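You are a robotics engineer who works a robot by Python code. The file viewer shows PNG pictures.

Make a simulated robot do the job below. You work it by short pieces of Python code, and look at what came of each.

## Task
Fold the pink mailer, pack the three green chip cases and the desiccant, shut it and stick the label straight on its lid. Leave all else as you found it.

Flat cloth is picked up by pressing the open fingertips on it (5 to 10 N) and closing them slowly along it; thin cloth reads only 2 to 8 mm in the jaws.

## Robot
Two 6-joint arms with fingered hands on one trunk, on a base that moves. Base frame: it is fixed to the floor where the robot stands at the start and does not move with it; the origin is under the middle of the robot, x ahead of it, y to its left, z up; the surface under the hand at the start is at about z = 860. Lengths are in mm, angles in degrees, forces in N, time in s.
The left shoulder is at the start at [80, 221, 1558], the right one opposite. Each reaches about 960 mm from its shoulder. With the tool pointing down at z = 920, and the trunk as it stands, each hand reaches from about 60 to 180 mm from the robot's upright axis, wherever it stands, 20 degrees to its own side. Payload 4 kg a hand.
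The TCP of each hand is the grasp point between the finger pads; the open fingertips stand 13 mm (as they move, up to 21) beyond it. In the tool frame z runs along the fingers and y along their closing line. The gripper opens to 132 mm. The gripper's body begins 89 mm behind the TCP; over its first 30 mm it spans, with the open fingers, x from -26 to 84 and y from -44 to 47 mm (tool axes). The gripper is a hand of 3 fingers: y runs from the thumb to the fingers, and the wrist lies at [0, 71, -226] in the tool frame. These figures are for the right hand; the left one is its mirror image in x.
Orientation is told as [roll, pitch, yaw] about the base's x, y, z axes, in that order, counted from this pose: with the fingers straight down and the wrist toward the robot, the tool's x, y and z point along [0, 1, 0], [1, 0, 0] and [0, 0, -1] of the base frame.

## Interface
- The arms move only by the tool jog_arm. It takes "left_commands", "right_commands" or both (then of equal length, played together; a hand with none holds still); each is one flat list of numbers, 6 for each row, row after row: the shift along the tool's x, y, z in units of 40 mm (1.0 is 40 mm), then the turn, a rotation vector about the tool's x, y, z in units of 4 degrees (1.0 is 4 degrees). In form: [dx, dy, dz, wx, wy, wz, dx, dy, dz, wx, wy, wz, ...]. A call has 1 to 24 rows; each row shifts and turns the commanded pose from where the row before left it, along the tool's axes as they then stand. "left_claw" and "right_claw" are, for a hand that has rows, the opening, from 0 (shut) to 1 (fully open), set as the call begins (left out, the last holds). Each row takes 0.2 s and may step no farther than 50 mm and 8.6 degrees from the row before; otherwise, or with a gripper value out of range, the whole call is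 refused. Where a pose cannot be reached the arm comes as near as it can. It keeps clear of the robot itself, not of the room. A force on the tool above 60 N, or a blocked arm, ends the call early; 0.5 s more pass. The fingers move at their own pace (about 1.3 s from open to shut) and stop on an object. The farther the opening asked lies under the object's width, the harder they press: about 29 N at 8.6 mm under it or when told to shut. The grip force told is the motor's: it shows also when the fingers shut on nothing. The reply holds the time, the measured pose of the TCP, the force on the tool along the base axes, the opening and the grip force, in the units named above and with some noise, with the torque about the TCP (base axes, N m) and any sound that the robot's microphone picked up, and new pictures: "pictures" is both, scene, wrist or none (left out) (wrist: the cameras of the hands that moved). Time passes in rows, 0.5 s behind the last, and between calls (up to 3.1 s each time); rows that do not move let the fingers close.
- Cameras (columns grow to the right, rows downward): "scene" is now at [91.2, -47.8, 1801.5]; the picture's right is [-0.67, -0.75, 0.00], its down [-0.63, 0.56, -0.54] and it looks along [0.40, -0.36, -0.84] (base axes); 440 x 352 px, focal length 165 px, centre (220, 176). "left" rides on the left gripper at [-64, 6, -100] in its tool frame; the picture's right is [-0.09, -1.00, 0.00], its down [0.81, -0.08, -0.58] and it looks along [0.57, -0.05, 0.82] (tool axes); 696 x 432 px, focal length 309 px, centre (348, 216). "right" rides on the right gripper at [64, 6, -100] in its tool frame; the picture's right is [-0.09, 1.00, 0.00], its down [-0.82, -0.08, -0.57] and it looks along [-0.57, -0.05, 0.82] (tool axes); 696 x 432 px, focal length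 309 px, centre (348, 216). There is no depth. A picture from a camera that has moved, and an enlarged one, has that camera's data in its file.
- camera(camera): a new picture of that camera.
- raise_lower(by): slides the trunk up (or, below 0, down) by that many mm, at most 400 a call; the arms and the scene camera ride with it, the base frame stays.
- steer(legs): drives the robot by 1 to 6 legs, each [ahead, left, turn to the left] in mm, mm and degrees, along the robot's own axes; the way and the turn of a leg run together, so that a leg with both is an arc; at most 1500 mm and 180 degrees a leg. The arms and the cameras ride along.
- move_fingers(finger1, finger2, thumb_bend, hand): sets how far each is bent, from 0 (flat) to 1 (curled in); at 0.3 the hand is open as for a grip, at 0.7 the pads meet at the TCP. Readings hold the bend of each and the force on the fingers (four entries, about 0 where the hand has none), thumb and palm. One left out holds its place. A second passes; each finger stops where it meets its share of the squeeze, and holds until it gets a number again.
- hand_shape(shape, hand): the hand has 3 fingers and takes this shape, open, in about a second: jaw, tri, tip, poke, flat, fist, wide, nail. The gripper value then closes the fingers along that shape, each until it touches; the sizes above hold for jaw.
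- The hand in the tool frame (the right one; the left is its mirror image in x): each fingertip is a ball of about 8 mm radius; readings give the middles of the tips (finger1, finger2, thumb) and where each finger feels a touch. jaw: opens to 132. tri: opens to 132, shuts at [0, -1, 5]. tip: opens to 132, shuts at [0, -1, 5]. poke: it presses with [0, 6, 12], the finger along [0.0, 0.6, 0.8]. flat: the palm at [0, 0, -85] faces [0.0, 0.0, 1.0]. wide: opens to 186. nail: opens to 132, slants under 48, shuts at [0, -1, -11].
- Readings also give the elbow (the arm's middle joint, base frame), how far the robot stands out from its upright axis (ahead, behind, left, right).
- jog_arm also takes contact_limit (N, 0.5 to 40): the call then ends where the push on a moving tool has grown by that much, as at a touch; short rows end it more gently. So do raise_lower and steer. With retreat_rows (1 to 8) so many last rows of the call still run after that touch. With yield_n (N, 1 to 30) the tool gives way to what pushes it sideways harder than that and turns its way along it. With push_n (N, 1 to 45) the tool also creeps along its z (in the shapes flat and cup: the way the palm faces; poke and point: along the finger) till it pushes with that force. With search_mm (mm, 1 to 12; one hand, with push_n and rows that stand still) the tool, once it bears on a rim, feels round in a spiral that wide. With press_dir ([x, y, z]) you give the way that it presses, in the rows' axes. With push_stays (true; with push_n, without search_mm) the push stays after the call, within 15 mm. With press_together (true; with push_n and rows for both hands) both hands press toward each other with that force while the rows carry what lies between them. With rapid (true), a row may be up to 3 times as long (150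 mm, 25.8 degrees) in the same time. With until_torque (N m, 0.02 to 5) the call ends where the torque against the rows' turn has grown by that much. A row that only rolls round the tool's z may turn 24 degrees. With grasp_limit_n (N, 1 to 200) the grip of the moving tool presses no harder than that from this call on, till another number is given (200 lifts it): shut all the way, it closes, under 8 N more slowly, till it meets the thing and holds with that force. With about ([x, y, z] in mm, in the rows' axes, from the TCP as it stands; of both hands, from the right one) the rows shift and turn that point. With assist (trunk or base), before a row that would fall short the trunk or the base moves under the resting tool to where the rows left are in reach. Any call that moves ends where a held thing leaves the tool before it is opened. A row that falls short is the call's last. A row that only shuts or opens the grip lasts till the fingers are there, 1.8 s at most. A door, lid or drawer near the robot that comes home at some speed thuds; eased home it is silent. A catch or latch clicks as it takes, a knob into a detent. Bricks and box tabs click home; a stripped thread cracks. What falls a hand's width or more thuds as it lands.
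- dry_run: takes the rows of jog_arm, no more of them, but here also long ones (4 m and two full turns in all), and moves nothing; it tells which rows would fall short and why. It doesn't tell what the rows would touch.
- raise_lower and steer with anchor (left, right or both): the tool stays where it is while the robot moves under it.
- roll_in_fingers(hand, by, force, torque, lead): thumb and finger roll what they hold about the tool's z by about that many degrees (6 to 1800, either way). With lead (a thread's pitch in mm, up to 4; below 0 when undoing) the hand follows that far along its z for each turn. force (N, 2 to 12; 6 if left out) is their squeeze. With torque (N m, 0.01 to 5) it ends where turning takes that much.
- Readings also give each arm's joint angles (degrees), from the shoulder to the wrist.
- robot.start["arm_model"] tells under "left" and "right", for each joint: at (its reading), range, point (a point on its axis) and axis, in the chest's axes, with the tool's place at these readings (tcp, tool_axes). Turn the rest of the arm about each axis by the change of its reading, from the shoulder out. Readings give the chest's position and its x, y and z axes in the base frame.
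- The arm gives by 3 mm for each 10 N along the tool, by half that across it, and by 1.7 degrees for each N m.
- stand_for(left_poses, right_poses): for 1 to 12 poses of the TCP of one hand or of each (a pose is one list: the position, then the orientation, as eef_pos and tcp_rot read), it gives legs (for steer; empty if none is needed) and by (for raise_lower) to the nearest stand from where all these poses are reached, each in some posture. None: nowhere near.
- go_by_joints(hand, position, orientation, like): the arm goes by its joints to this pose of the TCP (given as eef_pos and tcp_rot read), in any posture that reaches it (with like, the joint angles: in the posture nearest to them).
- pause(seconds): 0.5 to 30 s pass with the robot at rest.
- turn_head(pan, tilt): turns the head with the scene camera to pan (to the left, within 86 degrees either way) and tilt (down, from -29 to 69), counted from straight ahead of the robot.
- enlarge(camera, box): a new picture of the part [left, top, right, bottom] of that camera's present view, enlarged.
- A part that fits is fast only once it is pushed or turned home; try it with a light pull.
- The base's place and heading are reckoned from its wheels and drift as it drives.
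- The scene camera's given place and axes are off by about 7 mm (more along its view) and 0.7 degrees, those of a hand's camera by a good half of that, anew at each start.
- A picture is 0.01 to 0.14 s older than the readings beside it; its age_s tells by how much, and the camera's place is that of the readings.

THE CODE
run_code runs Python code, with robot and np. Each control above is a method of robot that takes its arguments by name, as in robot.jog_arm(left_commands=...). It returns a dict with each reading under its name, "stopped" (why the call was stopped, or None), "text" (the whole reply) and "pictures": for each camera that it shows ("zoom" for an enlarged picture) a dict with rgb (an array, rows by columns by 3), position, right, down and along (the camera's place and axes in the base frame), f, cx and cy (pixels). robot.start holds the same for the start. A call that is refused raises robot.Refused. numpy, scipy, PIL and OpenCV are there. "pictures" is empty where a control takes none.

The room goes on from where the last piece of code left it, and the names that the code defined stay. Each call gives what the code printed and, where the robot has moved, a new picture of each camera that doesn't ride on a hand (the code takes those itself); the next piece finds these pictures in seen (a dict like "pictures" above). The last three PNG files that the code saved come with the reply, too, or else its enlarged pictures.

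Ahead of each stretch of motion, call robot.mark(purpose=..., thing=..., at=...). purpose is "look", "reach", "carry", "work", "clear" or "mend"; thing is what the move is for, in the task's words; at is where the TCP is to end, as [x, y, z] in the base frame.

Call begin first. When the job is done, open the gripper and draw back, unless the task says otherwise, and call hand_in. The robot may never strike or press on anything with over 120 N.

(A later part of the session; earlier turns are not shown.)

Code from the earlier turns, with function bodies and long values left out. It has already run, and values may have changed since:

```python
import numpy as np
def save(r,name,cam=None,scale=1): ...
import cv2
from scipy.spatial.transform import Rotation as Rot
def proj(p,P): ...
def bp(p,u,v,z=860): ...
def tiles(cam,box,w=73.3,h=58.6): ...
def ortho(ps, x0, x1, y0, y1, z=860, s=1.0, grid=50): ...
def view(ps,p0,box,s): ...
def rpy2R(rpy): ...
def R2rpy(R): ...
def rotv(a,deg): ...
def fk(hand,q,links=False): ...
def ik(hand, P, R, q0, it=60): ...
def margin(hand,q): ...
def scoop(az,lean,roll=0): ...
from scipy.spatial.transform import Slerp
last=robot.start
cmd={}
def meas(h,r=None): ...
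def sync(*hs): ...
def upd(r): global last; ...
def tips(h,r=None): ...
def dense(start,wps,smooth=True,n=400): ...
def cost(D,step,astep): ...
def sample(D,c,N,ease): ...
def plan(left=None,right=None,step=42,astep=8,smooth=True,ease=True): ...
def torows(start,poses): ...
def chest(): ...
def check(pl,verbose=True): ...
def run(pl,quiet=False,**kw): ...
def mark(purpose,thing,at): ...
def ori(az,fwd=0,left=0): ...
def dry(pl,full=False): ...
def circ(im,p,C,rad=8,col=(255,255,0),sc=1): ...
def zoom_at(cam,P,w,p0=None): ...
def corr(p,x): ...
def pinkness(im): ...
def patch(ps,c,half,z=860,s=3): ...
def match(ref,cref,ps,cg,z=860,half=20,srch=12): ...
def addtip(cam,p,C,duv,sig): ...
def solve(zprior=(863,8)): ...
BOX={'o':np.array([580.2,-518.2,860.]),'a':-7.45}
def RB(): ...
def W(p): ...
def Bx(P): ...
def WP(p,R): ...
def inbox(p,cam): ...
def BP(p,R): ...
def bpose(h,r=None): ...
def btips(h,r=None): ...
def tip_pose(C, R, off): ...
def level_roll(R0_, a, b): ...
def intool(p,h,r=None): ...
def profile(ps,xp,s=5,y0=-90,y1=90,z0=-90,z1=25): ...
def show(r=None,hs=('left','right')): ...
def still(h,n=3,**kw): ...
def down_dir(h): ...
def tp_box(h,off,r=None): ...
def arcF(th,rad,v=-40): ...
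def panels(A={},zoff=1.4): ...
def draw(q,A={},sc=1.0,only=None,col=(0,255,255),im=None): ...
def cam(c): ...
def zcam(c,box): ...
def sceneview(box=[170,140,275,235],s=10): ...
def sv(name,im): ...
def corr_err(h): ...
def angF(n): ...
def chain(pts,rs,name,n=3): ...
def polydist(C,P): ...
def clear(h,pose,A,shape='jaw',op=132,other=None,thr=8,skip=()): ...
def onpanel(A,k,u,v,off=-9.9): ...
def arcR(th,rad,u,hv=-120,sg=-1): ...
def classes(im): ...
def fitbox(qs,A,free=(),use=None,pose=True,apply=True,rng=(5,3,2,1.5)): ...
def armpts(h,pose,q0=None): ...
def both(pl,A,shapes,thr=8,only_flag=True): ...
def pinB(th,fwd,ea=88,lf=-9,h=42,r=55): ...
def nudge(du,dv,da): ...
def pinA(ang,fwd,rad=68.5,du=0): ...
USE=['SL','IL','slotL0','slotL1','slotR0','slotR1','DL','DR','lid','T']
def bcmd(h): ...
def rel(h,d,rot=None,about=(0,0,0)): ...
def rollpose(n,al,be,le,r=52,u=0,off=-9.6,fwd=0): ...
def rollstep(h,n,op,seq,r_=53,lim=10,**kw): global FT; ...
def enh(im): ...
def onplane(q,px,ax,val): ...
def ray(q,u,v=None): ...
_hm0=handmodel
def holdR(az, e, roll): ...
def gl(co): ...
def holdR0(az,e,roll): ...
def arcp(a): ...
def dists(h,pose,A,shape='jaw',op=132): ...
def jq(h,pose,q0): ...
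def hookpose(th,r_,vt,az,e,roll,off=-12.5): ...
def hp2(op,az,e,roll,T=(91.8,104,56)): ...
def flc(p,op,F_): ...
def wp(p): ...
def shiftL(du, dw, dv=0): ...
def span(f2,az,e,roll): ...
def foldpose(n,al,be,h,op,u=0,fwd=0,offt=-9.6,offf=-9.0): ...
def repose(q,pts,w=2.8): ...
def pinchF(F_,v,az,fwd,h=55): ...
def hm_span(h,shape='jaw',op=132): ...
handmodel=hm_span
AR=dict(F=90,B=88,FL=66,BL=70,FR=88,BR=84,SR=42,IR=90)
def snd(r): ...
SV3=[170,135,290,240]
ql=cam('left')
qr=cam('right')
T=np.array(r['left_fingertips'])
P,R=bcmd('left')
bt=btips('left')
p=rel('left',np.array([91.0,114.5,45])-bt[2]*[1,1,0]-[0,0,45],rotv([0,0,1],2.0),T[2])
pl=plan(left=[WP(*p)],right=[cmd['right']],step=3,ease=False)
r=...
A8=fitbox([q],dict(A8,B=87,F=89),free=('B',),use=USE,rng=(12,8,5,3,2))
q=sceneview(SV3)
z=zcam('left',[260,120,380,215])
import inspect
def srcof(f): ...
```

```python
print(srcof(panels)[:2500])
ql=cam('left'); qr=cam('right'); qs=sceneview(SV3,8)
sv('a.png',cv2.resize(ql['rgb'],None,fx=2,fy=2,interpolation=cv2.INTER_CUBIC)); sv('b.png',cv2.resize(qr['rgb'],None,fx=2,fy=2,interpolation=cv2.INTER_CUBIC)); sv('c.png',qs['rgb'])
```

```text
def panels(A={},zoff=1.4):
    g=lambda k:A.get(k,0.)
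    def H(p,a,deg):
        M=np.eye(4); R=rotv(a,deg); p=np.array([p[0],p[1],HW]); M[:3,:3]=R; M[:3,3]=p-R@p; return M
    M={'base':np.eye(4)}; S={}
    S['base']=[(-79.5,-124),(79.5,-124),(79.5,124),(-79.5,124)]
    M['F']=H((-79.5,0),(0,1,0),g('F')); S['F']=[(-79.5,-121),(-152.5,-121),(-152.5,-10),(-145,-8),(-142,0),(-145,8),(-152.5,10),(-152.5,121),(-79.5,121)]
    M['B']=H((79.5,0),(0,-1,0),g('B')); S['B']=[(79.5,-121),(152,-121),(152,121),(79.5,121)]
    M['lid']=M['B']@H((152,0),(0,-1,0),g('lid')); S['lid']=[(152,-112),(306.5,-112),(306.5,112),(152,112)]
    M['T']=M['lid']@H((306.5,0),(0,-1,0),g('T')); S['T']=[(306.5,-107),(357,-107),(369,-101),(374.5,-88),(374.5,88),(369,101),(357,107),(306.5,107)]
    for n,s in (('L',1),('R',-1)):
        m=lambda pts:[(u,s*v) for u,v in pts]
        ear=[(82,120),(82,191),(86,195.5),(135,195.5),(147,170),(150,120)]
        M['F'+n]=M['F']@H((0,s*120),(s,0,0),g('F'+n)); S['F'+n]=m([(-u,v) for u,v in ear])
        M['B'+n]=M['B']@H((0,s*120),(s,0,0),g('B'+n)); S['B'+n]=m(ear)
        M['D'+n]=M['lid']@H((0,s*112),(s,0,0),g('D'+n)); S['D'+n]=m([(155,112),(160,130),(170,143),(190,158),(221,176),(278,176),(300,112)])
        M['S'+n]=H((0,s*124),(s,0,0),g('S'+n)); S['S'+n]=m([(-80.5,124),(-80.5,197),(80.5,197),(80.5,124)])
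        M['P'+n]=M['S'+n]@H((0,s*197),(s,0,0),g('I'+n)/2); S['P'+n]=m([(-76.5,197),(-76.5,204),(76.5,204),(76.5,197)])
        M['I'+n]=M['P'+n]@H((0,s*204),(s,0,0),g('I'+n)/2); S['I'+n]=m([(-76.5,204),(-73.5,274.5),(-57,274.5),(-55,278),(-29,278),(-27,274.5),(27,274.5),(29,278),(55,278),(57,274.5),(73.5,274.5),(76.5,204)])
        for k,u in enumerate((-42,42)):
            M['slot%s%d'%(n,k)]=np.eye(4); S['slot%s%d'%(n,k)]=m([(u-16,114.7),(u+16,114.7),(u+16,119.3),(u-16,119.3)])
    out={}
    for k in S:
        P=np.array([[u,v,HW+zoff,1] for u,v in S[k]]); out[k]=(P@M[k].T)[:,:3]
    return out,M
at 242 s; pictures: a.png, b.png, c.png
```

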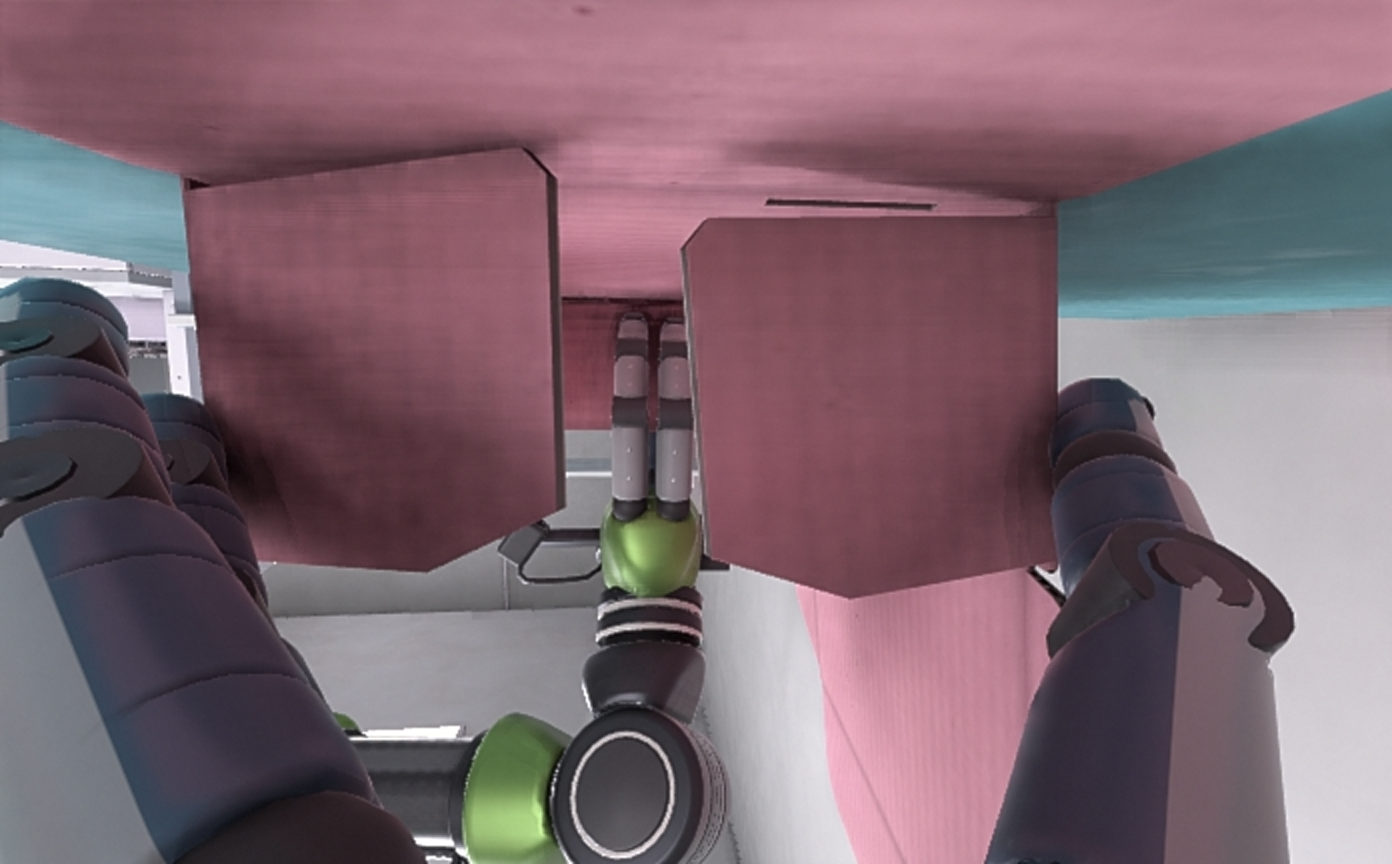

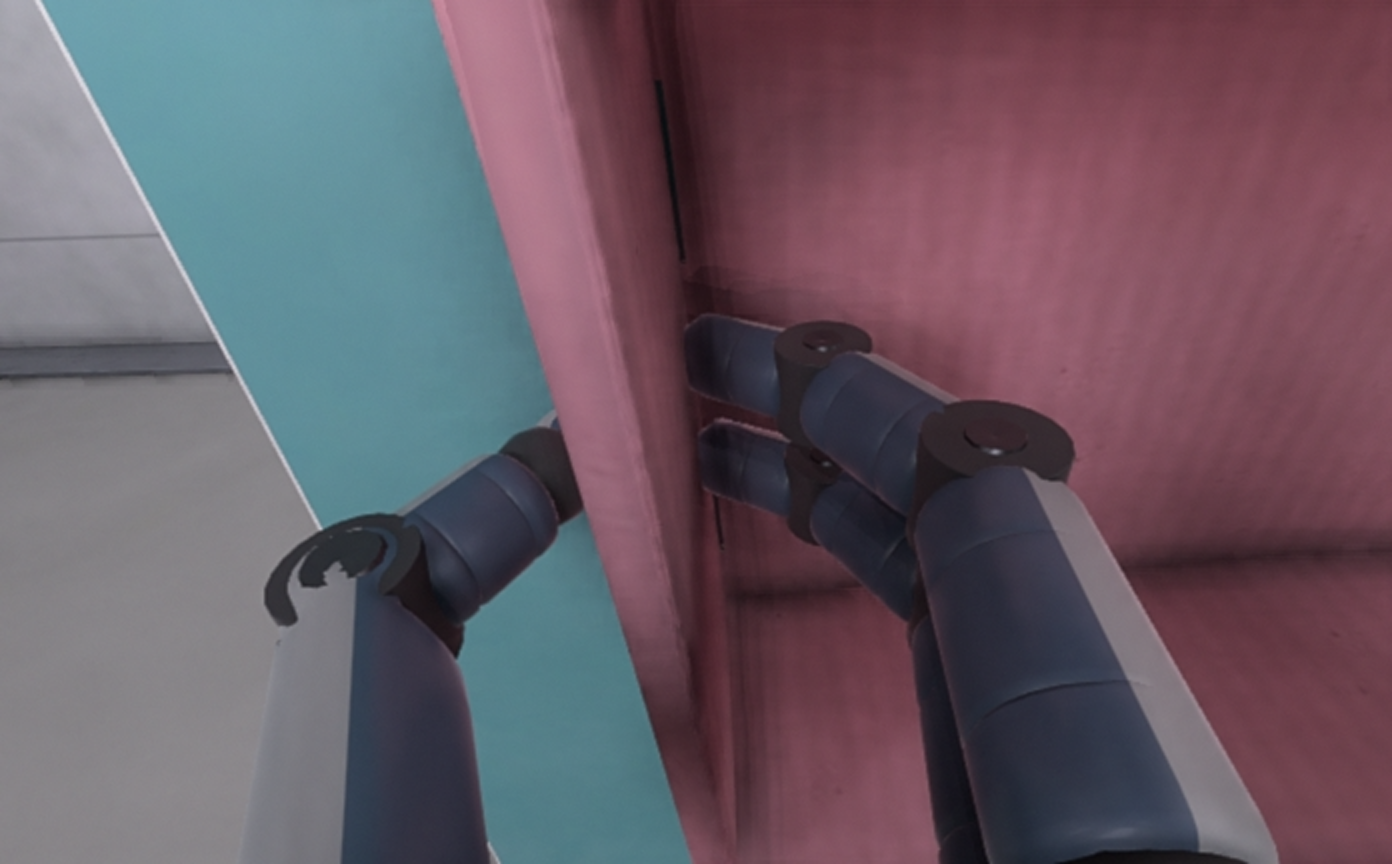

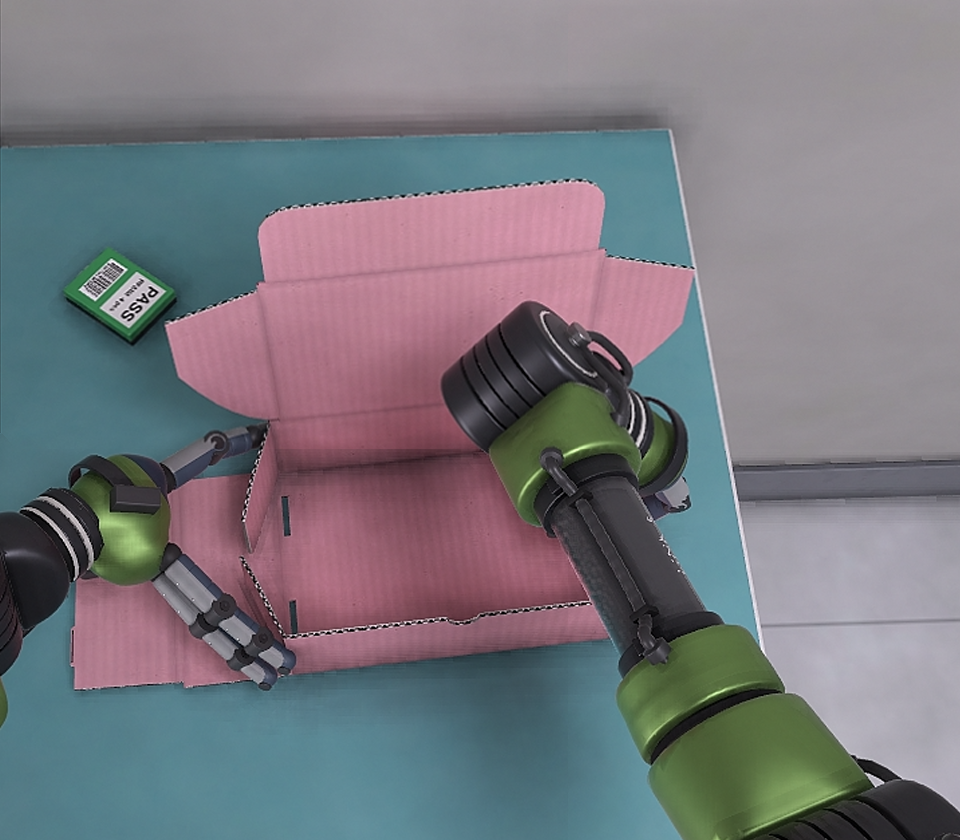

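```python
z1=zcam('left',[270,130,370,190]); z2=zcam('right',[290,20,400,150]); z3=zcam('right',[320,220,420,400])
print(z1['rgb'].shape,z2['rgb'].shape,z3['rgb'].shape)
sv('a.png',enh(z1['rgb'])); sv('b.png',enh(z2['rgb'])); sv('c.png',enh(z3['rgb']))
```

```text
(432, 696, 3) (432, 696, 3) (432, 696, 3)
at 242 s; pictures: a.png, b.png, c.png
```

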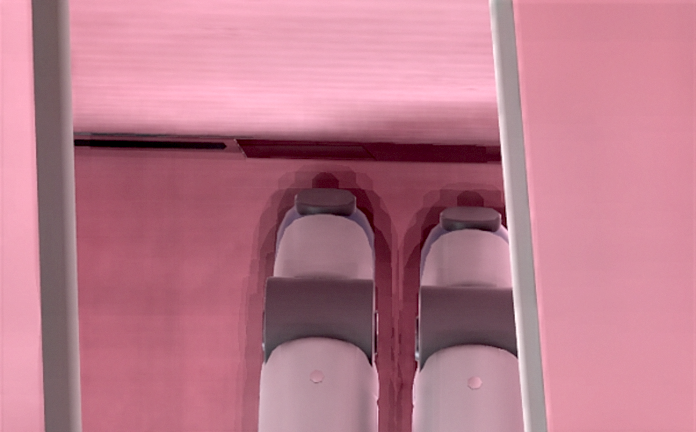

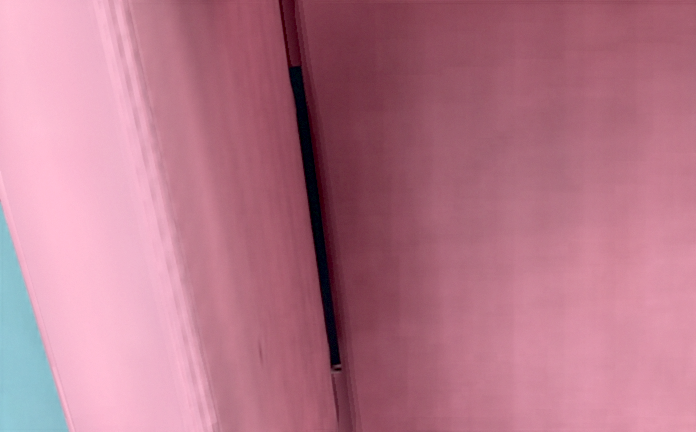

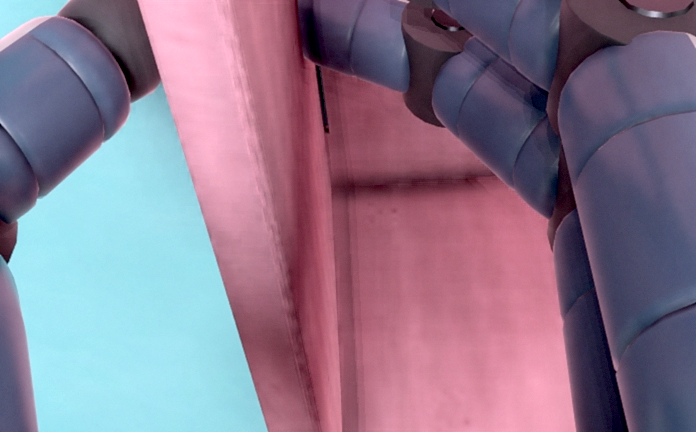

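```python
z1=zcam('left',[230,190,390,310])
im=enh(z1['rgb']).copy()
for u_ in range(-100,41,20):
    uv,_=proj(z1,np.array([[u_,-107,60],[u_,-107,170]])); cv2.line(im,tuple(uv[0].astype(int)),tuple(uv[1].astype(int)),(0,255,255),1); cv2.putText(im,str(u_),tuple(uv[0].astype(int)),0,.4,(255,255,0),1)
for w_ in range(60,171,20):
    uv,_=proj(z1,np.array([[-100,-107,w_],[40,-107,w_]])); cv2.line(im,tuple(uv[0].astype(int)),tuple(uv[1].astype(int)),(0,255,255),1); cv2.putText(im,str(w_),tuple(uv[0].astype(int)),0,.4,(255,255,0),1)
sv('a.png',cv2.resize(im,None,fx=1.6,fy=1.6))
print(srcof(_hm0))
print(bpose('left'),bcmd('left'),bpose('right'))
```

```text
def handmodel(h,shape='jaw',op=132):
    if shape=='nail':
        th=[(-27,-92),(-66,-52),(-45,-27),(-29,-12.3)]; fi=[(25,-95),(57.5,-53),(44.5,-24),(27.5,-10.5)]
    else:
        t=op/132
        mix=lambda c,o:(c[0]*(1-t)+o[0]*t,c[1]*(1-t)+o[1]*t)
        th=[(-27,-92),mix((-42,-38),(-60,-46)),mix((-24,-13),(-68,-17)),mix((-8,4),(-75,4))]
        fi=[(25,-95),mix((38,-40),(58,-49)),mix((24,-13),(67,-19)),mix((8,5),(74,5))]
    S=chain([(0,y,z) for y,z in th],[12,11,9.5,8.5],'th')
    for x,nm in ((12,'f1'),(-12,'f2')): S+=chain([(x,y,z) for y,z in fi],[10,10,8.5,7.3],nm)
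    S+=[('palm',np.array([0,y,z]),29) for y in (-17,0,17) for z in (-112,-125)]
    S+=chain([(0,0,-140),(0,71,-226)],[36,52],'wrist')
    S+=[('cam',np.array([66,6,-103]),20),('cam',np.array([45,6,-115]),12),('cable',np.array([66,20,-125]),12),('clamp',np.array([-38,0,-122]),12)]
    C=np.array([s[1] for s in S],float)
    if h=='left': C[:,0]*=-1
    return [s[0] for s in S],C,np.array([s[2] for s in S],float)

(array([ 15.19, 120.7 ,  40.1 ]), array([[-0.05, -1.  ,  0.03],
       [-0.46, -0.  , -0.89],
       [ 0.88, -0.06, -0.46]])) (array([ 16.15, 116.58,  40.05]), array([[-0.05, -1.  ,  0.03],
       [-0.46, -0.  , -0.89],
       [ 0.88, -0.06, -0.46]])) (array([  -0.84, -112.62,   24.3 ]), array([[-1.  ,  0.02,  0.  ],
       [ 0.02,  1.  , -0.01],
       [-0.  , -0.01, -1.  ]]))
at 242 s; pictures: a.png
```

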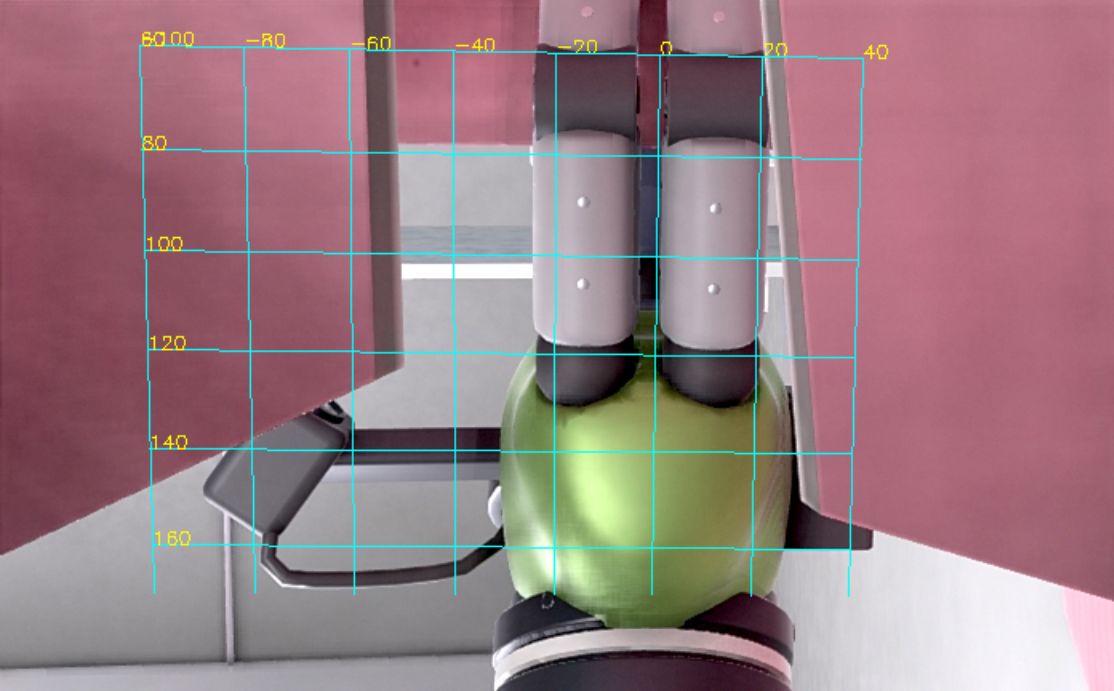

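```python
AN=dict(A8); 
def spheres(h,pose,shape,op,q0=None):
    nm,C,rad=handmodel(h,shape,op); C=pose[0]+C@pose[1].T; Ca,ra,q=armpts(h,pose,q0)
    return nm+['arm']*len(ra),np.r_[C,Ca],np.r_[rad,ra],q
nR,CR,rR,_=spheres('right',bpose('right'),'jaw',14)
for i,n_ in enumerate(nR):
    if n_=='cam' and rR[i]==20: CR[i]=CR[i]+np.array([-8,0,12])
def hz_(az,e,roll):  # tool z to the right turned by az toward the back, e below horizontal; thumb at the back at roll 0
    return rotv([0,0,1],az)@ori(180,0,-(90-e))@rotv([0,0,1],roll)
res=[]
for az in (0,15,30,45):
  for e in (25,35,45,55):
    for roll in (-90,-60,-30,0,30,60,90):
      for uc in (-55,-65):
        R=hz_(az,e,roll); T=np.array([[-12,8,5],[12,8,5],[0,-9,4.]]); k=np.argmin((T@R.T)[:,2])
        pose=tip_pose([uc,-119.5,86],R,T[k])
        nL,CL,rL,q=spheres('left',pose,'jaw',0)
        D=np.linalg.norm(CL[:,None]-CR[None],axis=2)-rL[:,None]-rR[None]; a,b=np.unravel_index(D.argmin(),D.shape)
        cl=clear('left',pose,AN,'jaw',0,thr=10,skip=('SR','PR','IR','FR'))
        q,er=jq('left',pose,last['left_joint angles'])
        if D[a,b]>10 and not cl and er<1e-2: res.append((round(D[a,b]),az,e,roll,uc,k,nL[a],nR[b],int(margin('left',q))))
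for x_ in sorted(res,reverse=True)[:45]: print(x_)
```

```text
at 242 s; pictures: none, as the robot has not moved
```

```python
print(hz_(0,30,0).round(2))
for az,e,roll,uc in [(0,35,0,-60),(15,35,0,-60),(30,35,0,-60),(30,45,0,-65),(45,35,0,-65),(30,35,30,-65),(30,35,-30,-65),(15,30,60,-60),(15,30,-60,-60),(15,30,90,-60),(15,30,-90,-60),(0,25,90,-55),(0,25,-90,-55)]:
    R=hz_(az,e,roll); T=np.array([[-12,8,5],[12,8,5],[0,-9,4.]]); k=np.argmin((T@R.T)[:,2])
    pose=tip_pose([uc,-119.5,86],R,T[k])
    nL,CL,rL,q=spheres('left',pose,'jaw',0)
    D=np.linalg.norm(CL[:,None]-CR[None],axis=2)-rL[:,None]-rR[None]; a,b=np.unravel_index(D.argmin(),D.shape)
    cl=clear('left',pose,AN,'jaw',0,thr=15,skip=('SR','PR','IR','FR'))
    q,er=jq('left',pose,last['left_joint angles'])
    print(az,e,roll,uc,k,round(D[a,b]),nL[a],nR[b],cl,'%.3f'%er,int(margin('left',q)),q.round(0))
```

```text
[[-0.   -1.    0.  ]
 [-0.5   0.   -0.87]
 [ 0.87 -0.   -0.5 ]]
0 35 0 -60 0 -21 th palm ['F-f1 12'] 0.000 -64 [-35.  -4.   0.  85.   9. -17. 236.]
15 35 0 -60 0 -11 th palm ['F-cam 10'] 0.000 -126 [-43.  -7.   0.  87. -47. -26. 299.]
30 35 0 -60 0 -5 f2 cam ['F-f1 10'] 0.000 29 [-52.  -6.   0.  86. 118.  45. 142.]
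30 45 0 -65 0 -28 arm arm ['F-f1 9'] 0.000 -134 [-52.  -3.   0.  89. -52. -54. 306.]
45 35 0 -65 0 -25 arm arm ['F-f1 8'] 0.000 17 [-60.  -2.   0.  83. 115.  65. 155.]
30 35 30 -65 0 -10 th cam ['F-f1 5'] 0.000 25 [-52.  -8.   0.  83.  87.  33. 147.]
30 35 -30 -65 0 -17 f2 cam ['F-f1tip 11'] 0.000 -155 [-50.  -4.   0.  89. -39. -58. 327.]
15 30 60 -60 0 -16 th cam ['F-f1 -0'] 0.000 11 [-36.  -6.   0.  75. 153. -30.  51.]
15 30 -60 -60 2 -20 f2 cam ['F-f1tip 12'] 0.000 -143 [-41.  -4.   0.  90.  -7. -57. 315.]
15 30 90 -60 0 -20 th cam ['F-f1 -1'] 0.000 35 [-31.  -4.   0.  69. 129. -50.  47.]
15 30 -90 -60 2 -20 f1 cam ['F-th -4'] 0.000 -153 [-36.  -0.   0.  87.  11. -71. 325.]
0 25 90 -55 0 -22 th cam ['F-f2 -7', 'FL-wristtip 2'] 0.000 41 [-22.   6.   0.  54. 119. -74.  52.]
0 25 -90 -55 2 -21 f1 cam ['F-th 13'] 0.000 -129 [-29.   4.   0.  80.  21. -70. 301.]
at 242 s; pictures: none, as the robot has not moved
```

```python
THs=np.array([0.3,-77.,3.]); R0L=bcmd('left')[1]; Rp=hz_(4,20,0)
Rmid=Slerp([0,1],Rot.from_matrix([R0L,Rp]))
wps=[tip_pose([97,160,62],R0L,THs),tip_pose([55,174,92],Rmid(.2).as_matrix(),THs),tip_pose([-25,115,106],Rmid(.6).as_matrix(),THs),tip_pose([-54,-30,106],Rp,THs),tip_pose([-54,-120.5,95],Rp,THs)]
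pl=plan(left=[WP(*p) for p in wps]); check(pl)
both(pl,AN,{'left':('span',132),'right':('jaw',14)},thr=10,only_flag=False); dry(pl)
```

```text
left 13 margins [30, 26, 22, 20, 20, 19, 20, 21, 25, 40, -20, -65, -74] end q [-44.96 -13.     0.    83.1  238.54  -8.49  20.67]
0 {'left': ['B-thtip 6', 'BL-thtip 7']} L-R thtip f2 204
1 {'left': []} L-R thtip arm 224
2 {'left': []} L-R thtip arm 210
3 {'left': []} L-R thtip arm 192
4 {'left': []} L-R thtip arm 170
5 {'left': []} L-R thtip arm 148
6 {'left': []} L-R thtip arm 126
7 {'left': []} L-R thtip f1 104
8 {'left': []} L-R thtip f1 72
9 {'left': []} L-R thtip cam 43
10 {'left': []} L-R thtip cam 11
11 {'left': []} L-R th cam -1
12 {'left': []} L-R th cam -5
left hand would fall short: row 12, 13 (row 12: joint 4 at its end (1 is at the shoulder); short by 33.0 mm and 1.0 degrees; another posture of the arm reaches the last pose; with assist the robot looks for a place from which the rows are in reach)
at 242 s; pictures: scene
```

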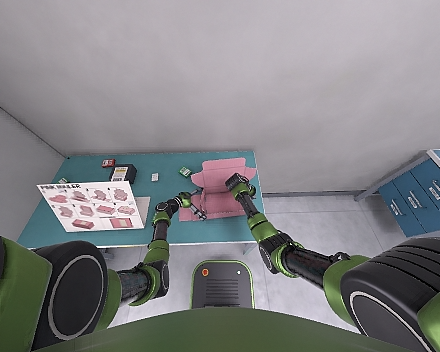

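```python
def path_press(az,e,roll,uc=-52,hov=92):
    Rp=hz_(az,e,roll); Rmid=Slerp([0,1],Rot.from_matrix([R0L,Rp]))
    return [tip_pose([97,160,62],R0L,THs),tip_pose([55,174,92],Rmid(.2).as_matrix(),THs),tip_pose([-25,115,106],Rmid(.6).as_matrix(),THs),tip_pose([uc-3,-30,104],Rp,THs),tip_pose([uc,-120.5,hov],Rp,THs)]
for az in (-15,-8,0,10):
  for e in (18,25,32):
    for roll in (0,12,24):
        wps=path_press(az,e,roll); pl=plan(left=[WP(*p) for p in wps]); ms,q=check(pl,False)['left']
        pose=rel0=(wps[-1][0]-np.array([0,0,7]),wps[-1][1])
        nL,CL,rL,_=spheres('left',pose,'span',132)
        D=np.linalg.norm(CL[:,None]-CR[None],axis=2)-rL[:,None]-rR[None]; a,b=np.unravel_index(D.argmin(),D.shape)
        if min(ms)>5: print(az,e,roll,min(ms),q.round(0),round(D[a,b]),nL[a],nR[b],clear('left',pose,AN,'span',132,thr=12,skip=('SR','PR','IR','FR')))
```

```text
-15 18 0 18 [-27.  -8.   0.  77. 100. -29. 149.] 21 th cam ['F-cam -1']
-15 18 12 26 [-25.  -6.   0.  69. 116. -38. 123.] 23 th f1 ['F-cam -17']
-15 18 24 28 [-23.  -1.   0.  58. 124. -50. 104.] 23 th f1 ['base-cam 5', 'F-wrist -14', 'FL-wrist -8', 'table-f1tip 3']
-15 25 0 7 [-29.  -9.   0.  83.  81. -25. 164.] 17 th cam ['F-cam -2']
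-15 25 12 25 [-26.  -8.   0.  76. 103. -32. 133.] 20 th cam ['F-cam -19']
-15 25 24 28 [-24.  -4.   0.  68. 114. -43. 111.] 22 th f1 ['F-cam -5']
-15 32 12 25 [-28.  -9.   0.  82.  85. -28. 146.] 15 th cam ['F-cam -20']
-15 32 24 28 [-25.  -7.   0.  75. 101. -37. 121.] 18 th cam ['F-cam -4']
-8 18 0 19 [-33. -11.   0.  79. 113. -18. 140.] 20 th cam []
-8 18 12 25 [-31.  -8.   0.  71. 132. -29. 111.] 22 th cam ['F-cam -0']
-8 18 24 26 [-28.  -5.   0.  62. 137. -42.  95.] 24 th cam ['base-cam 5', 'F-cam -19', 'table-f1tip 3']
-8 25 12 25 [-32. -10.   0.  78. 115. -21. 124.] 18 th cam ['F-cam -1']
-8 25 24 28 [-29.  -8.   0.  71. 126. -33. 103.] 21 th cam ['F-cam -20']
-8 32 12 23 [-34. -11.   0.  84.  88. -16. 148.] 13 th cam ['F-cam -2']
-8 32 24 27 [-30. -10.   0.  78. 111. -26. 114.] 16 th cam ['F-cam -21']
0 25 24 11 [-36. -10.   0.  73. 152. -24.  81.] 19 th cam ['F-cam -1']
0 32 12 22 [-41. -13.   0.  85.  98.  -1. 142.] 11 th cam []
0 32 24 25 [-37. -12.   0.  80. 139. -14.  90.] 14 th cam ['F-cam -1']
10 32 12 10 [-50. -13.   0.  85.  92.  17. 153.] 9 th cam []
at 242 s; pictures: none, as the robot has not moved
```

```python
wps=path_press(-7,18,0); pl=plan(left=[WP(*p) for p in wps]); check(pl)
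both(pl,AN,{'left':('span',132),'right':('jaw',14)},thr=16,only_flag=True); dry(pl)
```

```text
left 12 margins [30, 25, 22, 20, 20, 19, 19, 20, 21, 24, 30, 34] end q [-33.64 -10.87   0.    79.27 115.92 -16.41 137.77]
0 {'left': ['F-f2tip 15', 'B-thtip 7', 'FL-f2tip 16', 'BL-thtip 8', 'IL-cam 12']} L-R thtip f2 205
9 {'left': []} L-R thtip cam 14
10 {'left': ['PR-thtip 14', 'IR-thtip 14']} L-R th cam 3
11 {'left': ['FR-thtip 11', 'SR-thtip 7', 'PR-thtip 7', 'IR-thtip 8']} L-R th cam 0
every row is in reach
at 242 s; pictures: scene
```

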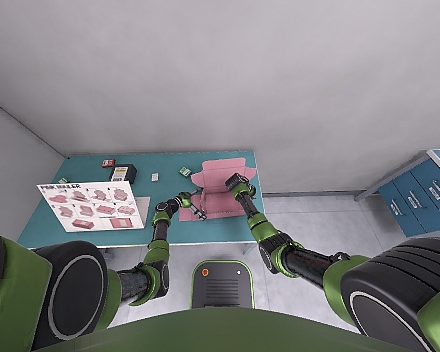

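```python
mark('reach','top of the right inner wall of the pink mailer',pl['left'][-1][0])
r=run(pl); snd(r); show(r,('right',))
ql=cam('left'); qr=cam('right'); qs=sceneview(SV3,8)
sv('a.png',cv2.resize(ql['rgb'],None,fx=1.6,fy=1.6,interpolation=cv2.INTER_CUBIC)); sv('b.png',cv2.resize(qr['rgb'],None,fx=1.6,fy=1.6,interpolation=cv2.INTER_CUBIC)); sv('c.png',qs['rgb'])
```

```text
STOP stopped in row 3 (left hand): the held thing left the tool; the commanded pose is now the measured one
t 242.6 ["left joints allow a turn about the tool's z of: [80.0, -10.0]", 'stopped in row 3 (left hand): the held thing left the tool; the commanded pose is now the measured one']
left box [ 19.06 148.1   53.6 ] err [0. 0. 0.] aerr 0.0 F [-0.1 -0.3 -0.7] w 164.7 ff [0.1, 0.0, 0.0, 0.0, 0.1, 0.0] touch None
   tips [[-83.7, 165.2, 42.7], [-73.4, 145.6, 60.0], [94.0, 144.7, 56.5]]
t 242.6 ["left joints allow a turn about the tool's z of: [80.0, -10.0]", 'stopped in row 3 (left hand): the held thing left the tool; the commanded pose is now the measured one']
right box [  -0.64 -111.52   24.7 ] err [1.  1.9 5.9] aerr 0.4 F [-5.5   0.89  6.8 ] w 14.0 ff [6.2, 8.3, 0.0, 0.0, 14.2, 0.1] touch [[11.2, -3.6, 3.3], [-12.2, -2.9, 0.3], [0.6, -11.8, 2.9]]
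   tips [[-12.7, -109.8, 21.0], [11.2, -109.0, 24.4], [-1.0, -129.8, 22.5]]
at 243 s; pictures: scene, a.png, b.png, c.png
```

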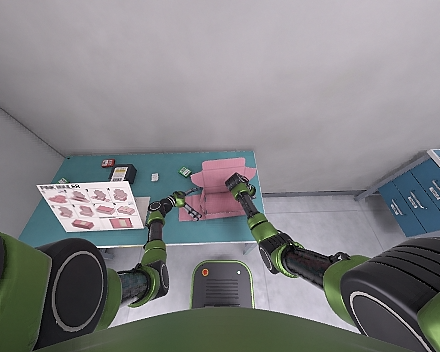

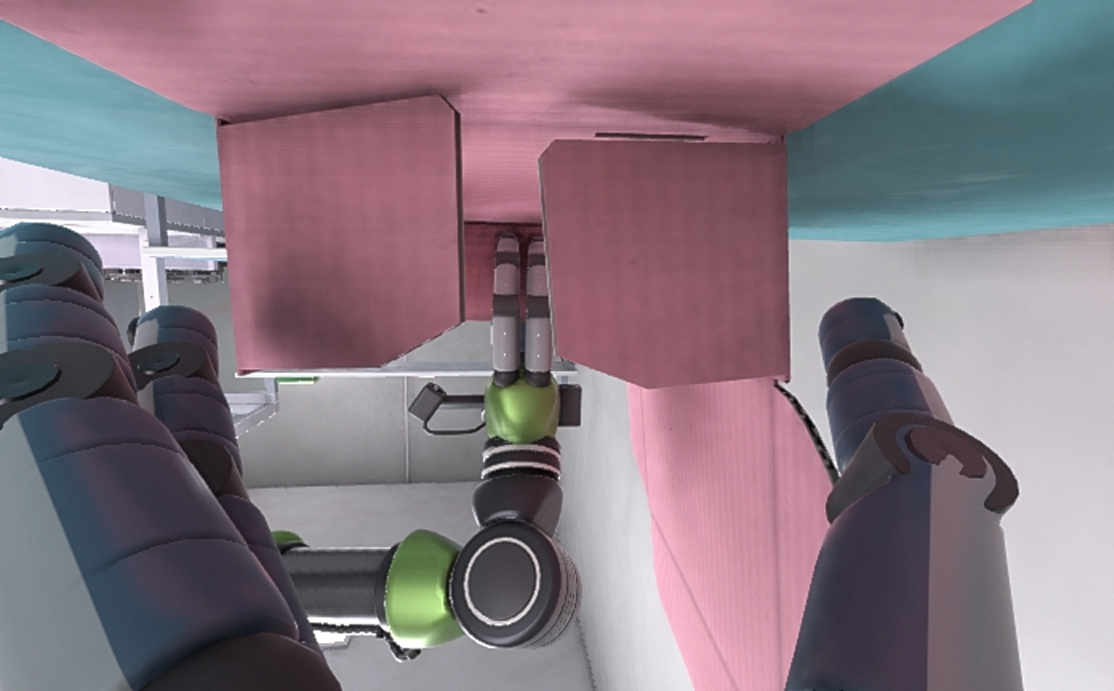

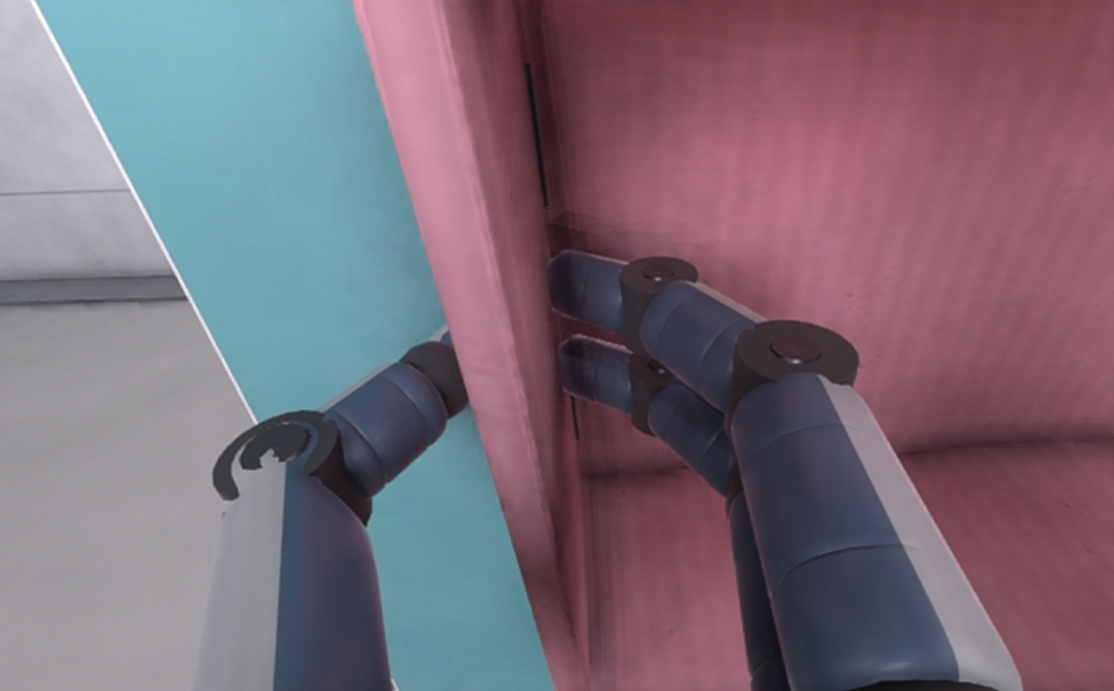

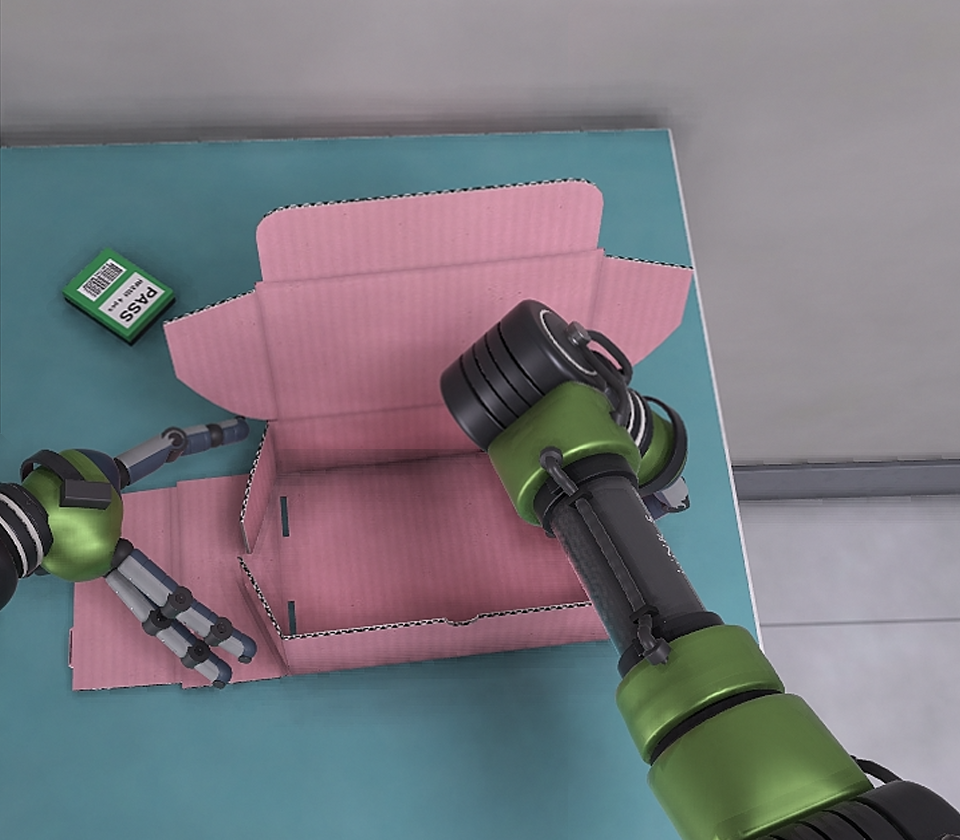

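```python
BOX['o']=W([0,1.0,0])
wps=path_press(-7,18,0); wps[0]=tip_pose([90,166,68],R0L,THs)
pl=plan(left=[WP(*p) for p in wps]); check(pl)
r=run(pl); snd(r); show(r,('right',))
ql=cam('left'); qr=cam('right'); qs=sceneview(SV3,8)
sv('a.png',cv2.resize(ql['rgb'],None,fx=1.6,fy=1.6,interpolation=cv2.INTER_CUBIC)); sv('b.png',cv2.resize(qr['rgb'],None,fx=1.6,fy=1.6,interpolation=cv2.INTER_CUBIC)); sv('c.png',qs['rgb'])
```

```text
left 11 margins [27, 22, 21, 20, 20, 20, 20, 21, 24, 30, 34] end q [-33.09 -11.25   0.    79.57 115.52 -16.94 137.96]
t 245.6 ["left joints allow a turn about the tool's z of: [330.0, 0.0]"]
left box [-131.65 -108.97   90.3 ] err [-3.58 -0.78 -2.34] aerr 0.4 F [-0.1 -0.2 -0.4] w 164.6 ff [0.0, 0.0, 0.0, 0.1, 0.1, 0.0] touch None
   tips [[-232.2, -80.5, 83.2], [-224.5, -97.7, 102.0], [-57.6, -121.6, 89.0]]
t 245.6 ["left joints allow a turn about the tool's z of: [330.0, 0.0]"]
right box [  -0.44 -112.32   25.  ] err [1.2 2.1 6.2] aerr 0.2 F [-0.7 -0.4  3.6] w 13.3 ff [6.3, 9.2, 0.0, 0.0, 15.8, 0.0] touch [[11.2, -4.2, 3.9], [-11.3, -3.1, 1.2], [0.5, -12.3, 2.5]]
   tips [[-12.5, -110.7, 21.3], [11.6, -110.5, 24.2], [-0.8, -131.4, 23.0]]
at 246 s; pictures: scene, a.png, b.png, c.png
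```

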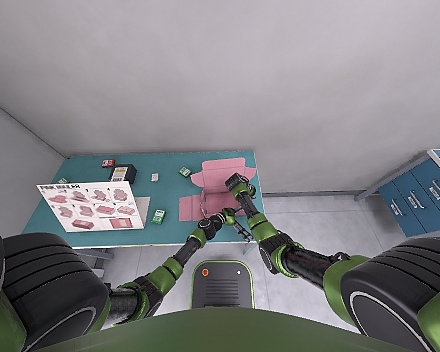

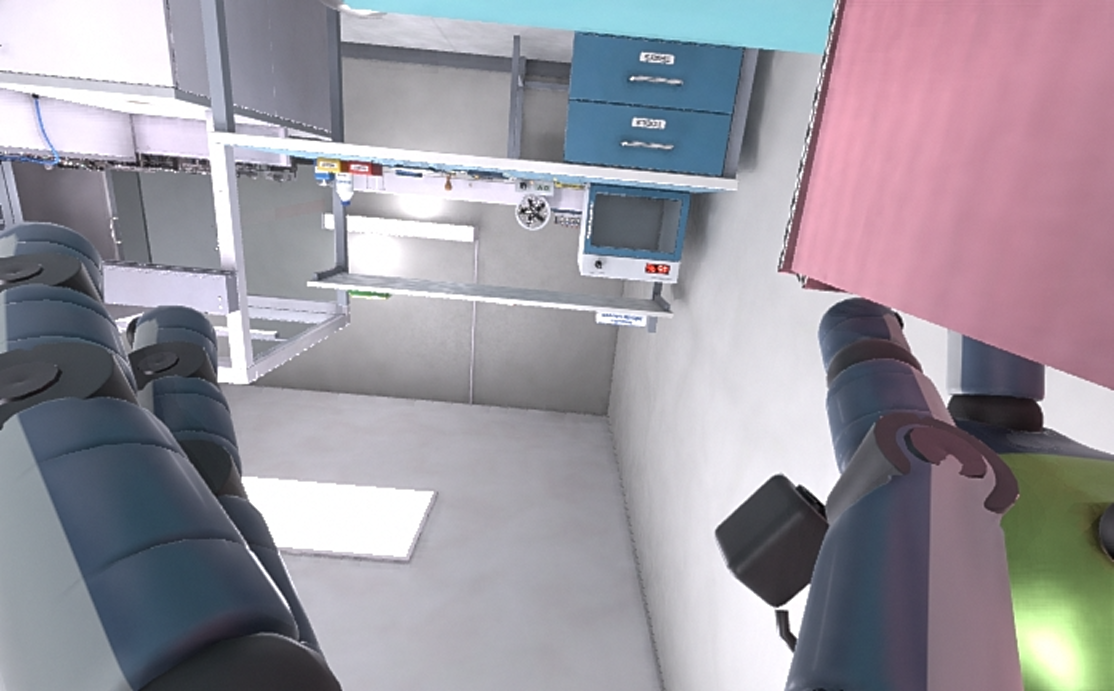

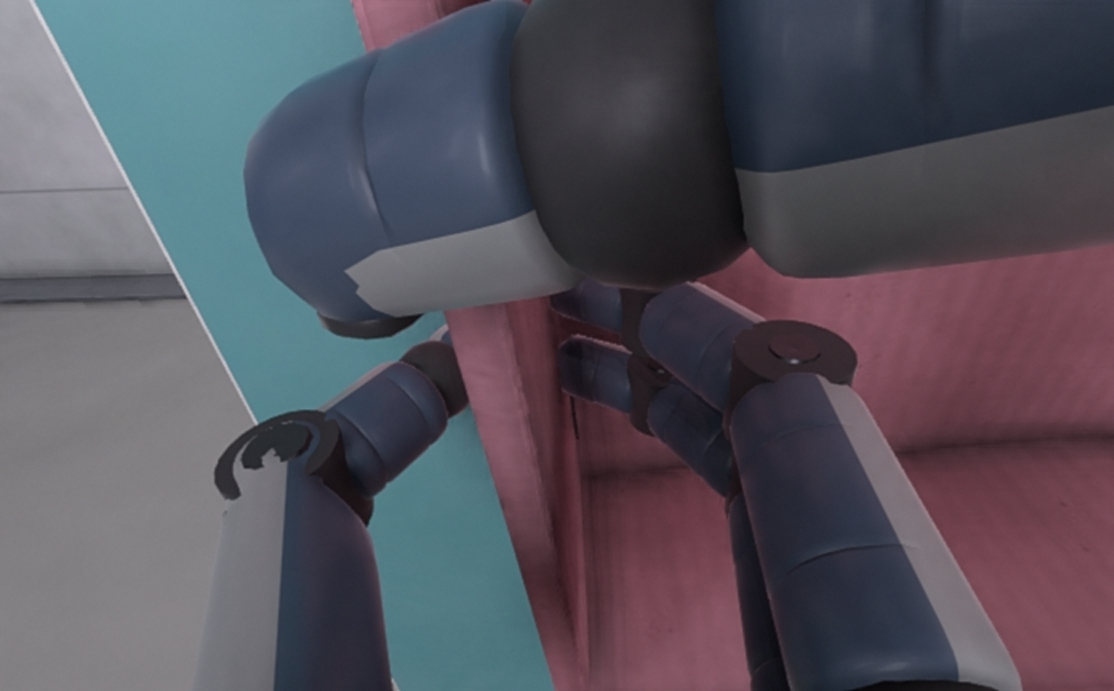

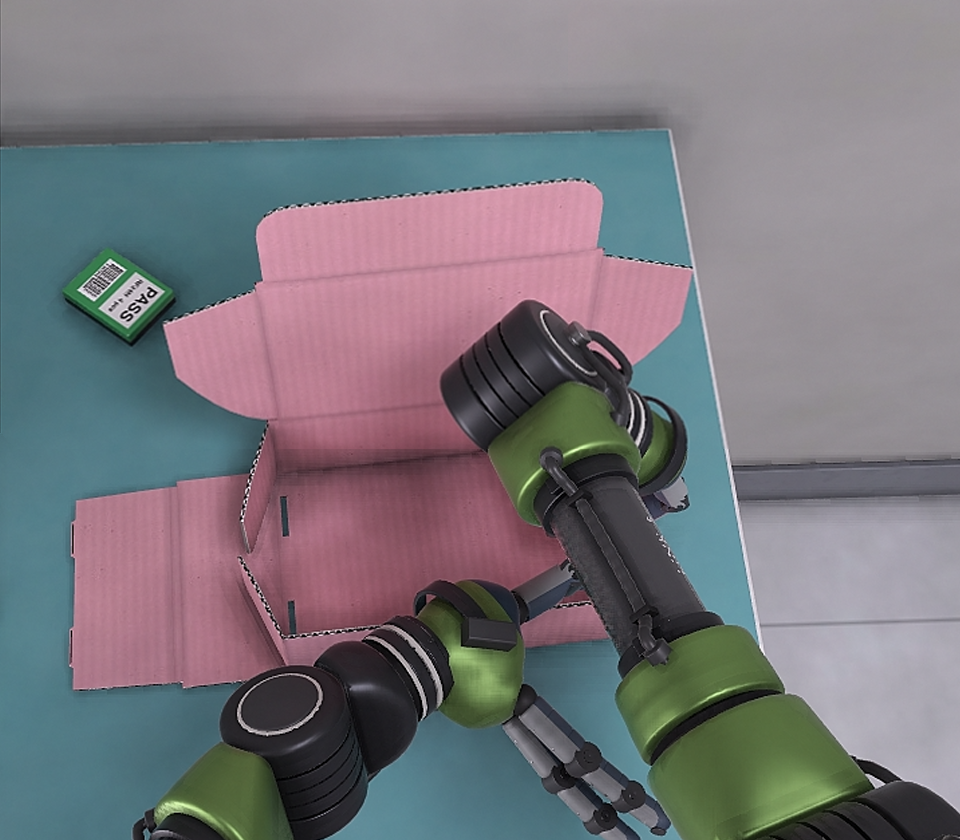

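```python
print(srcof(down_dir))
dd=cmd['left'][1].T@np.array([0,0,-1.])
mark('work','press the right inner wall of the pink mailer down until its tabs click',cmd['left'][0]+np.array([0,0,-9]))
r=still('left',8,push_n=18,press_dir=dd.tolist()); snd(r); show(r)
qr=cam('right'); ql=cam('left')
sv('a.png',cv2.resize(ql['rgb'],None,fx=1.6,fy=1.6,interpolation=cv2.INTER_CUBIC)); sv('b.png',cv2.resize(qr['rgb'],None,fx=1.6,fy=1.6,interpolation=cv2.INTER_CUBIC))
```

```text
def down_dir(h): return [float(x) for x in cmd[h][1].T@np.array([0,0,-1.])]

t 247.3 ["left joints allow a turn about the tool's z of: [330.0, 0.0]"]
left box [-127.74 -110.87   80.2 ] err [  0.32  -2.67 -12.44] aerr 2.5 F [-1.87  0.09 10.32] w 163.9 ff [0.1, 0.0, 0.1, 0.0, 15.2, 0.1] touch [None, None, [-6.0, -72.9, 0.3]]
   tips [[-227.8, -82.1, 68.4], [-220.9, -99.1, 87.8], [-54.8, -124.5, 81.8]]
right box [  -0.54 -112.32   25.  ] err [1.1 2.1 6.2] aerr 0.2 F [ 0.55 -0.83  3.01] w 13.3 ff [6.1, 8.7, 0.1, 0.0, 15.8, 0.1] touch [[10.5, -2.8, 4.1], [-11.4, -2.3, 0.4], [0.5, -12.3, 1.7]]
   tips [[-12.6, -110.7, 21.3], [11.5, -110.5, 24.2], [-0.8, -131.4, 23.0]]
at 247 s; pictures: scene, a.png, b.png
```

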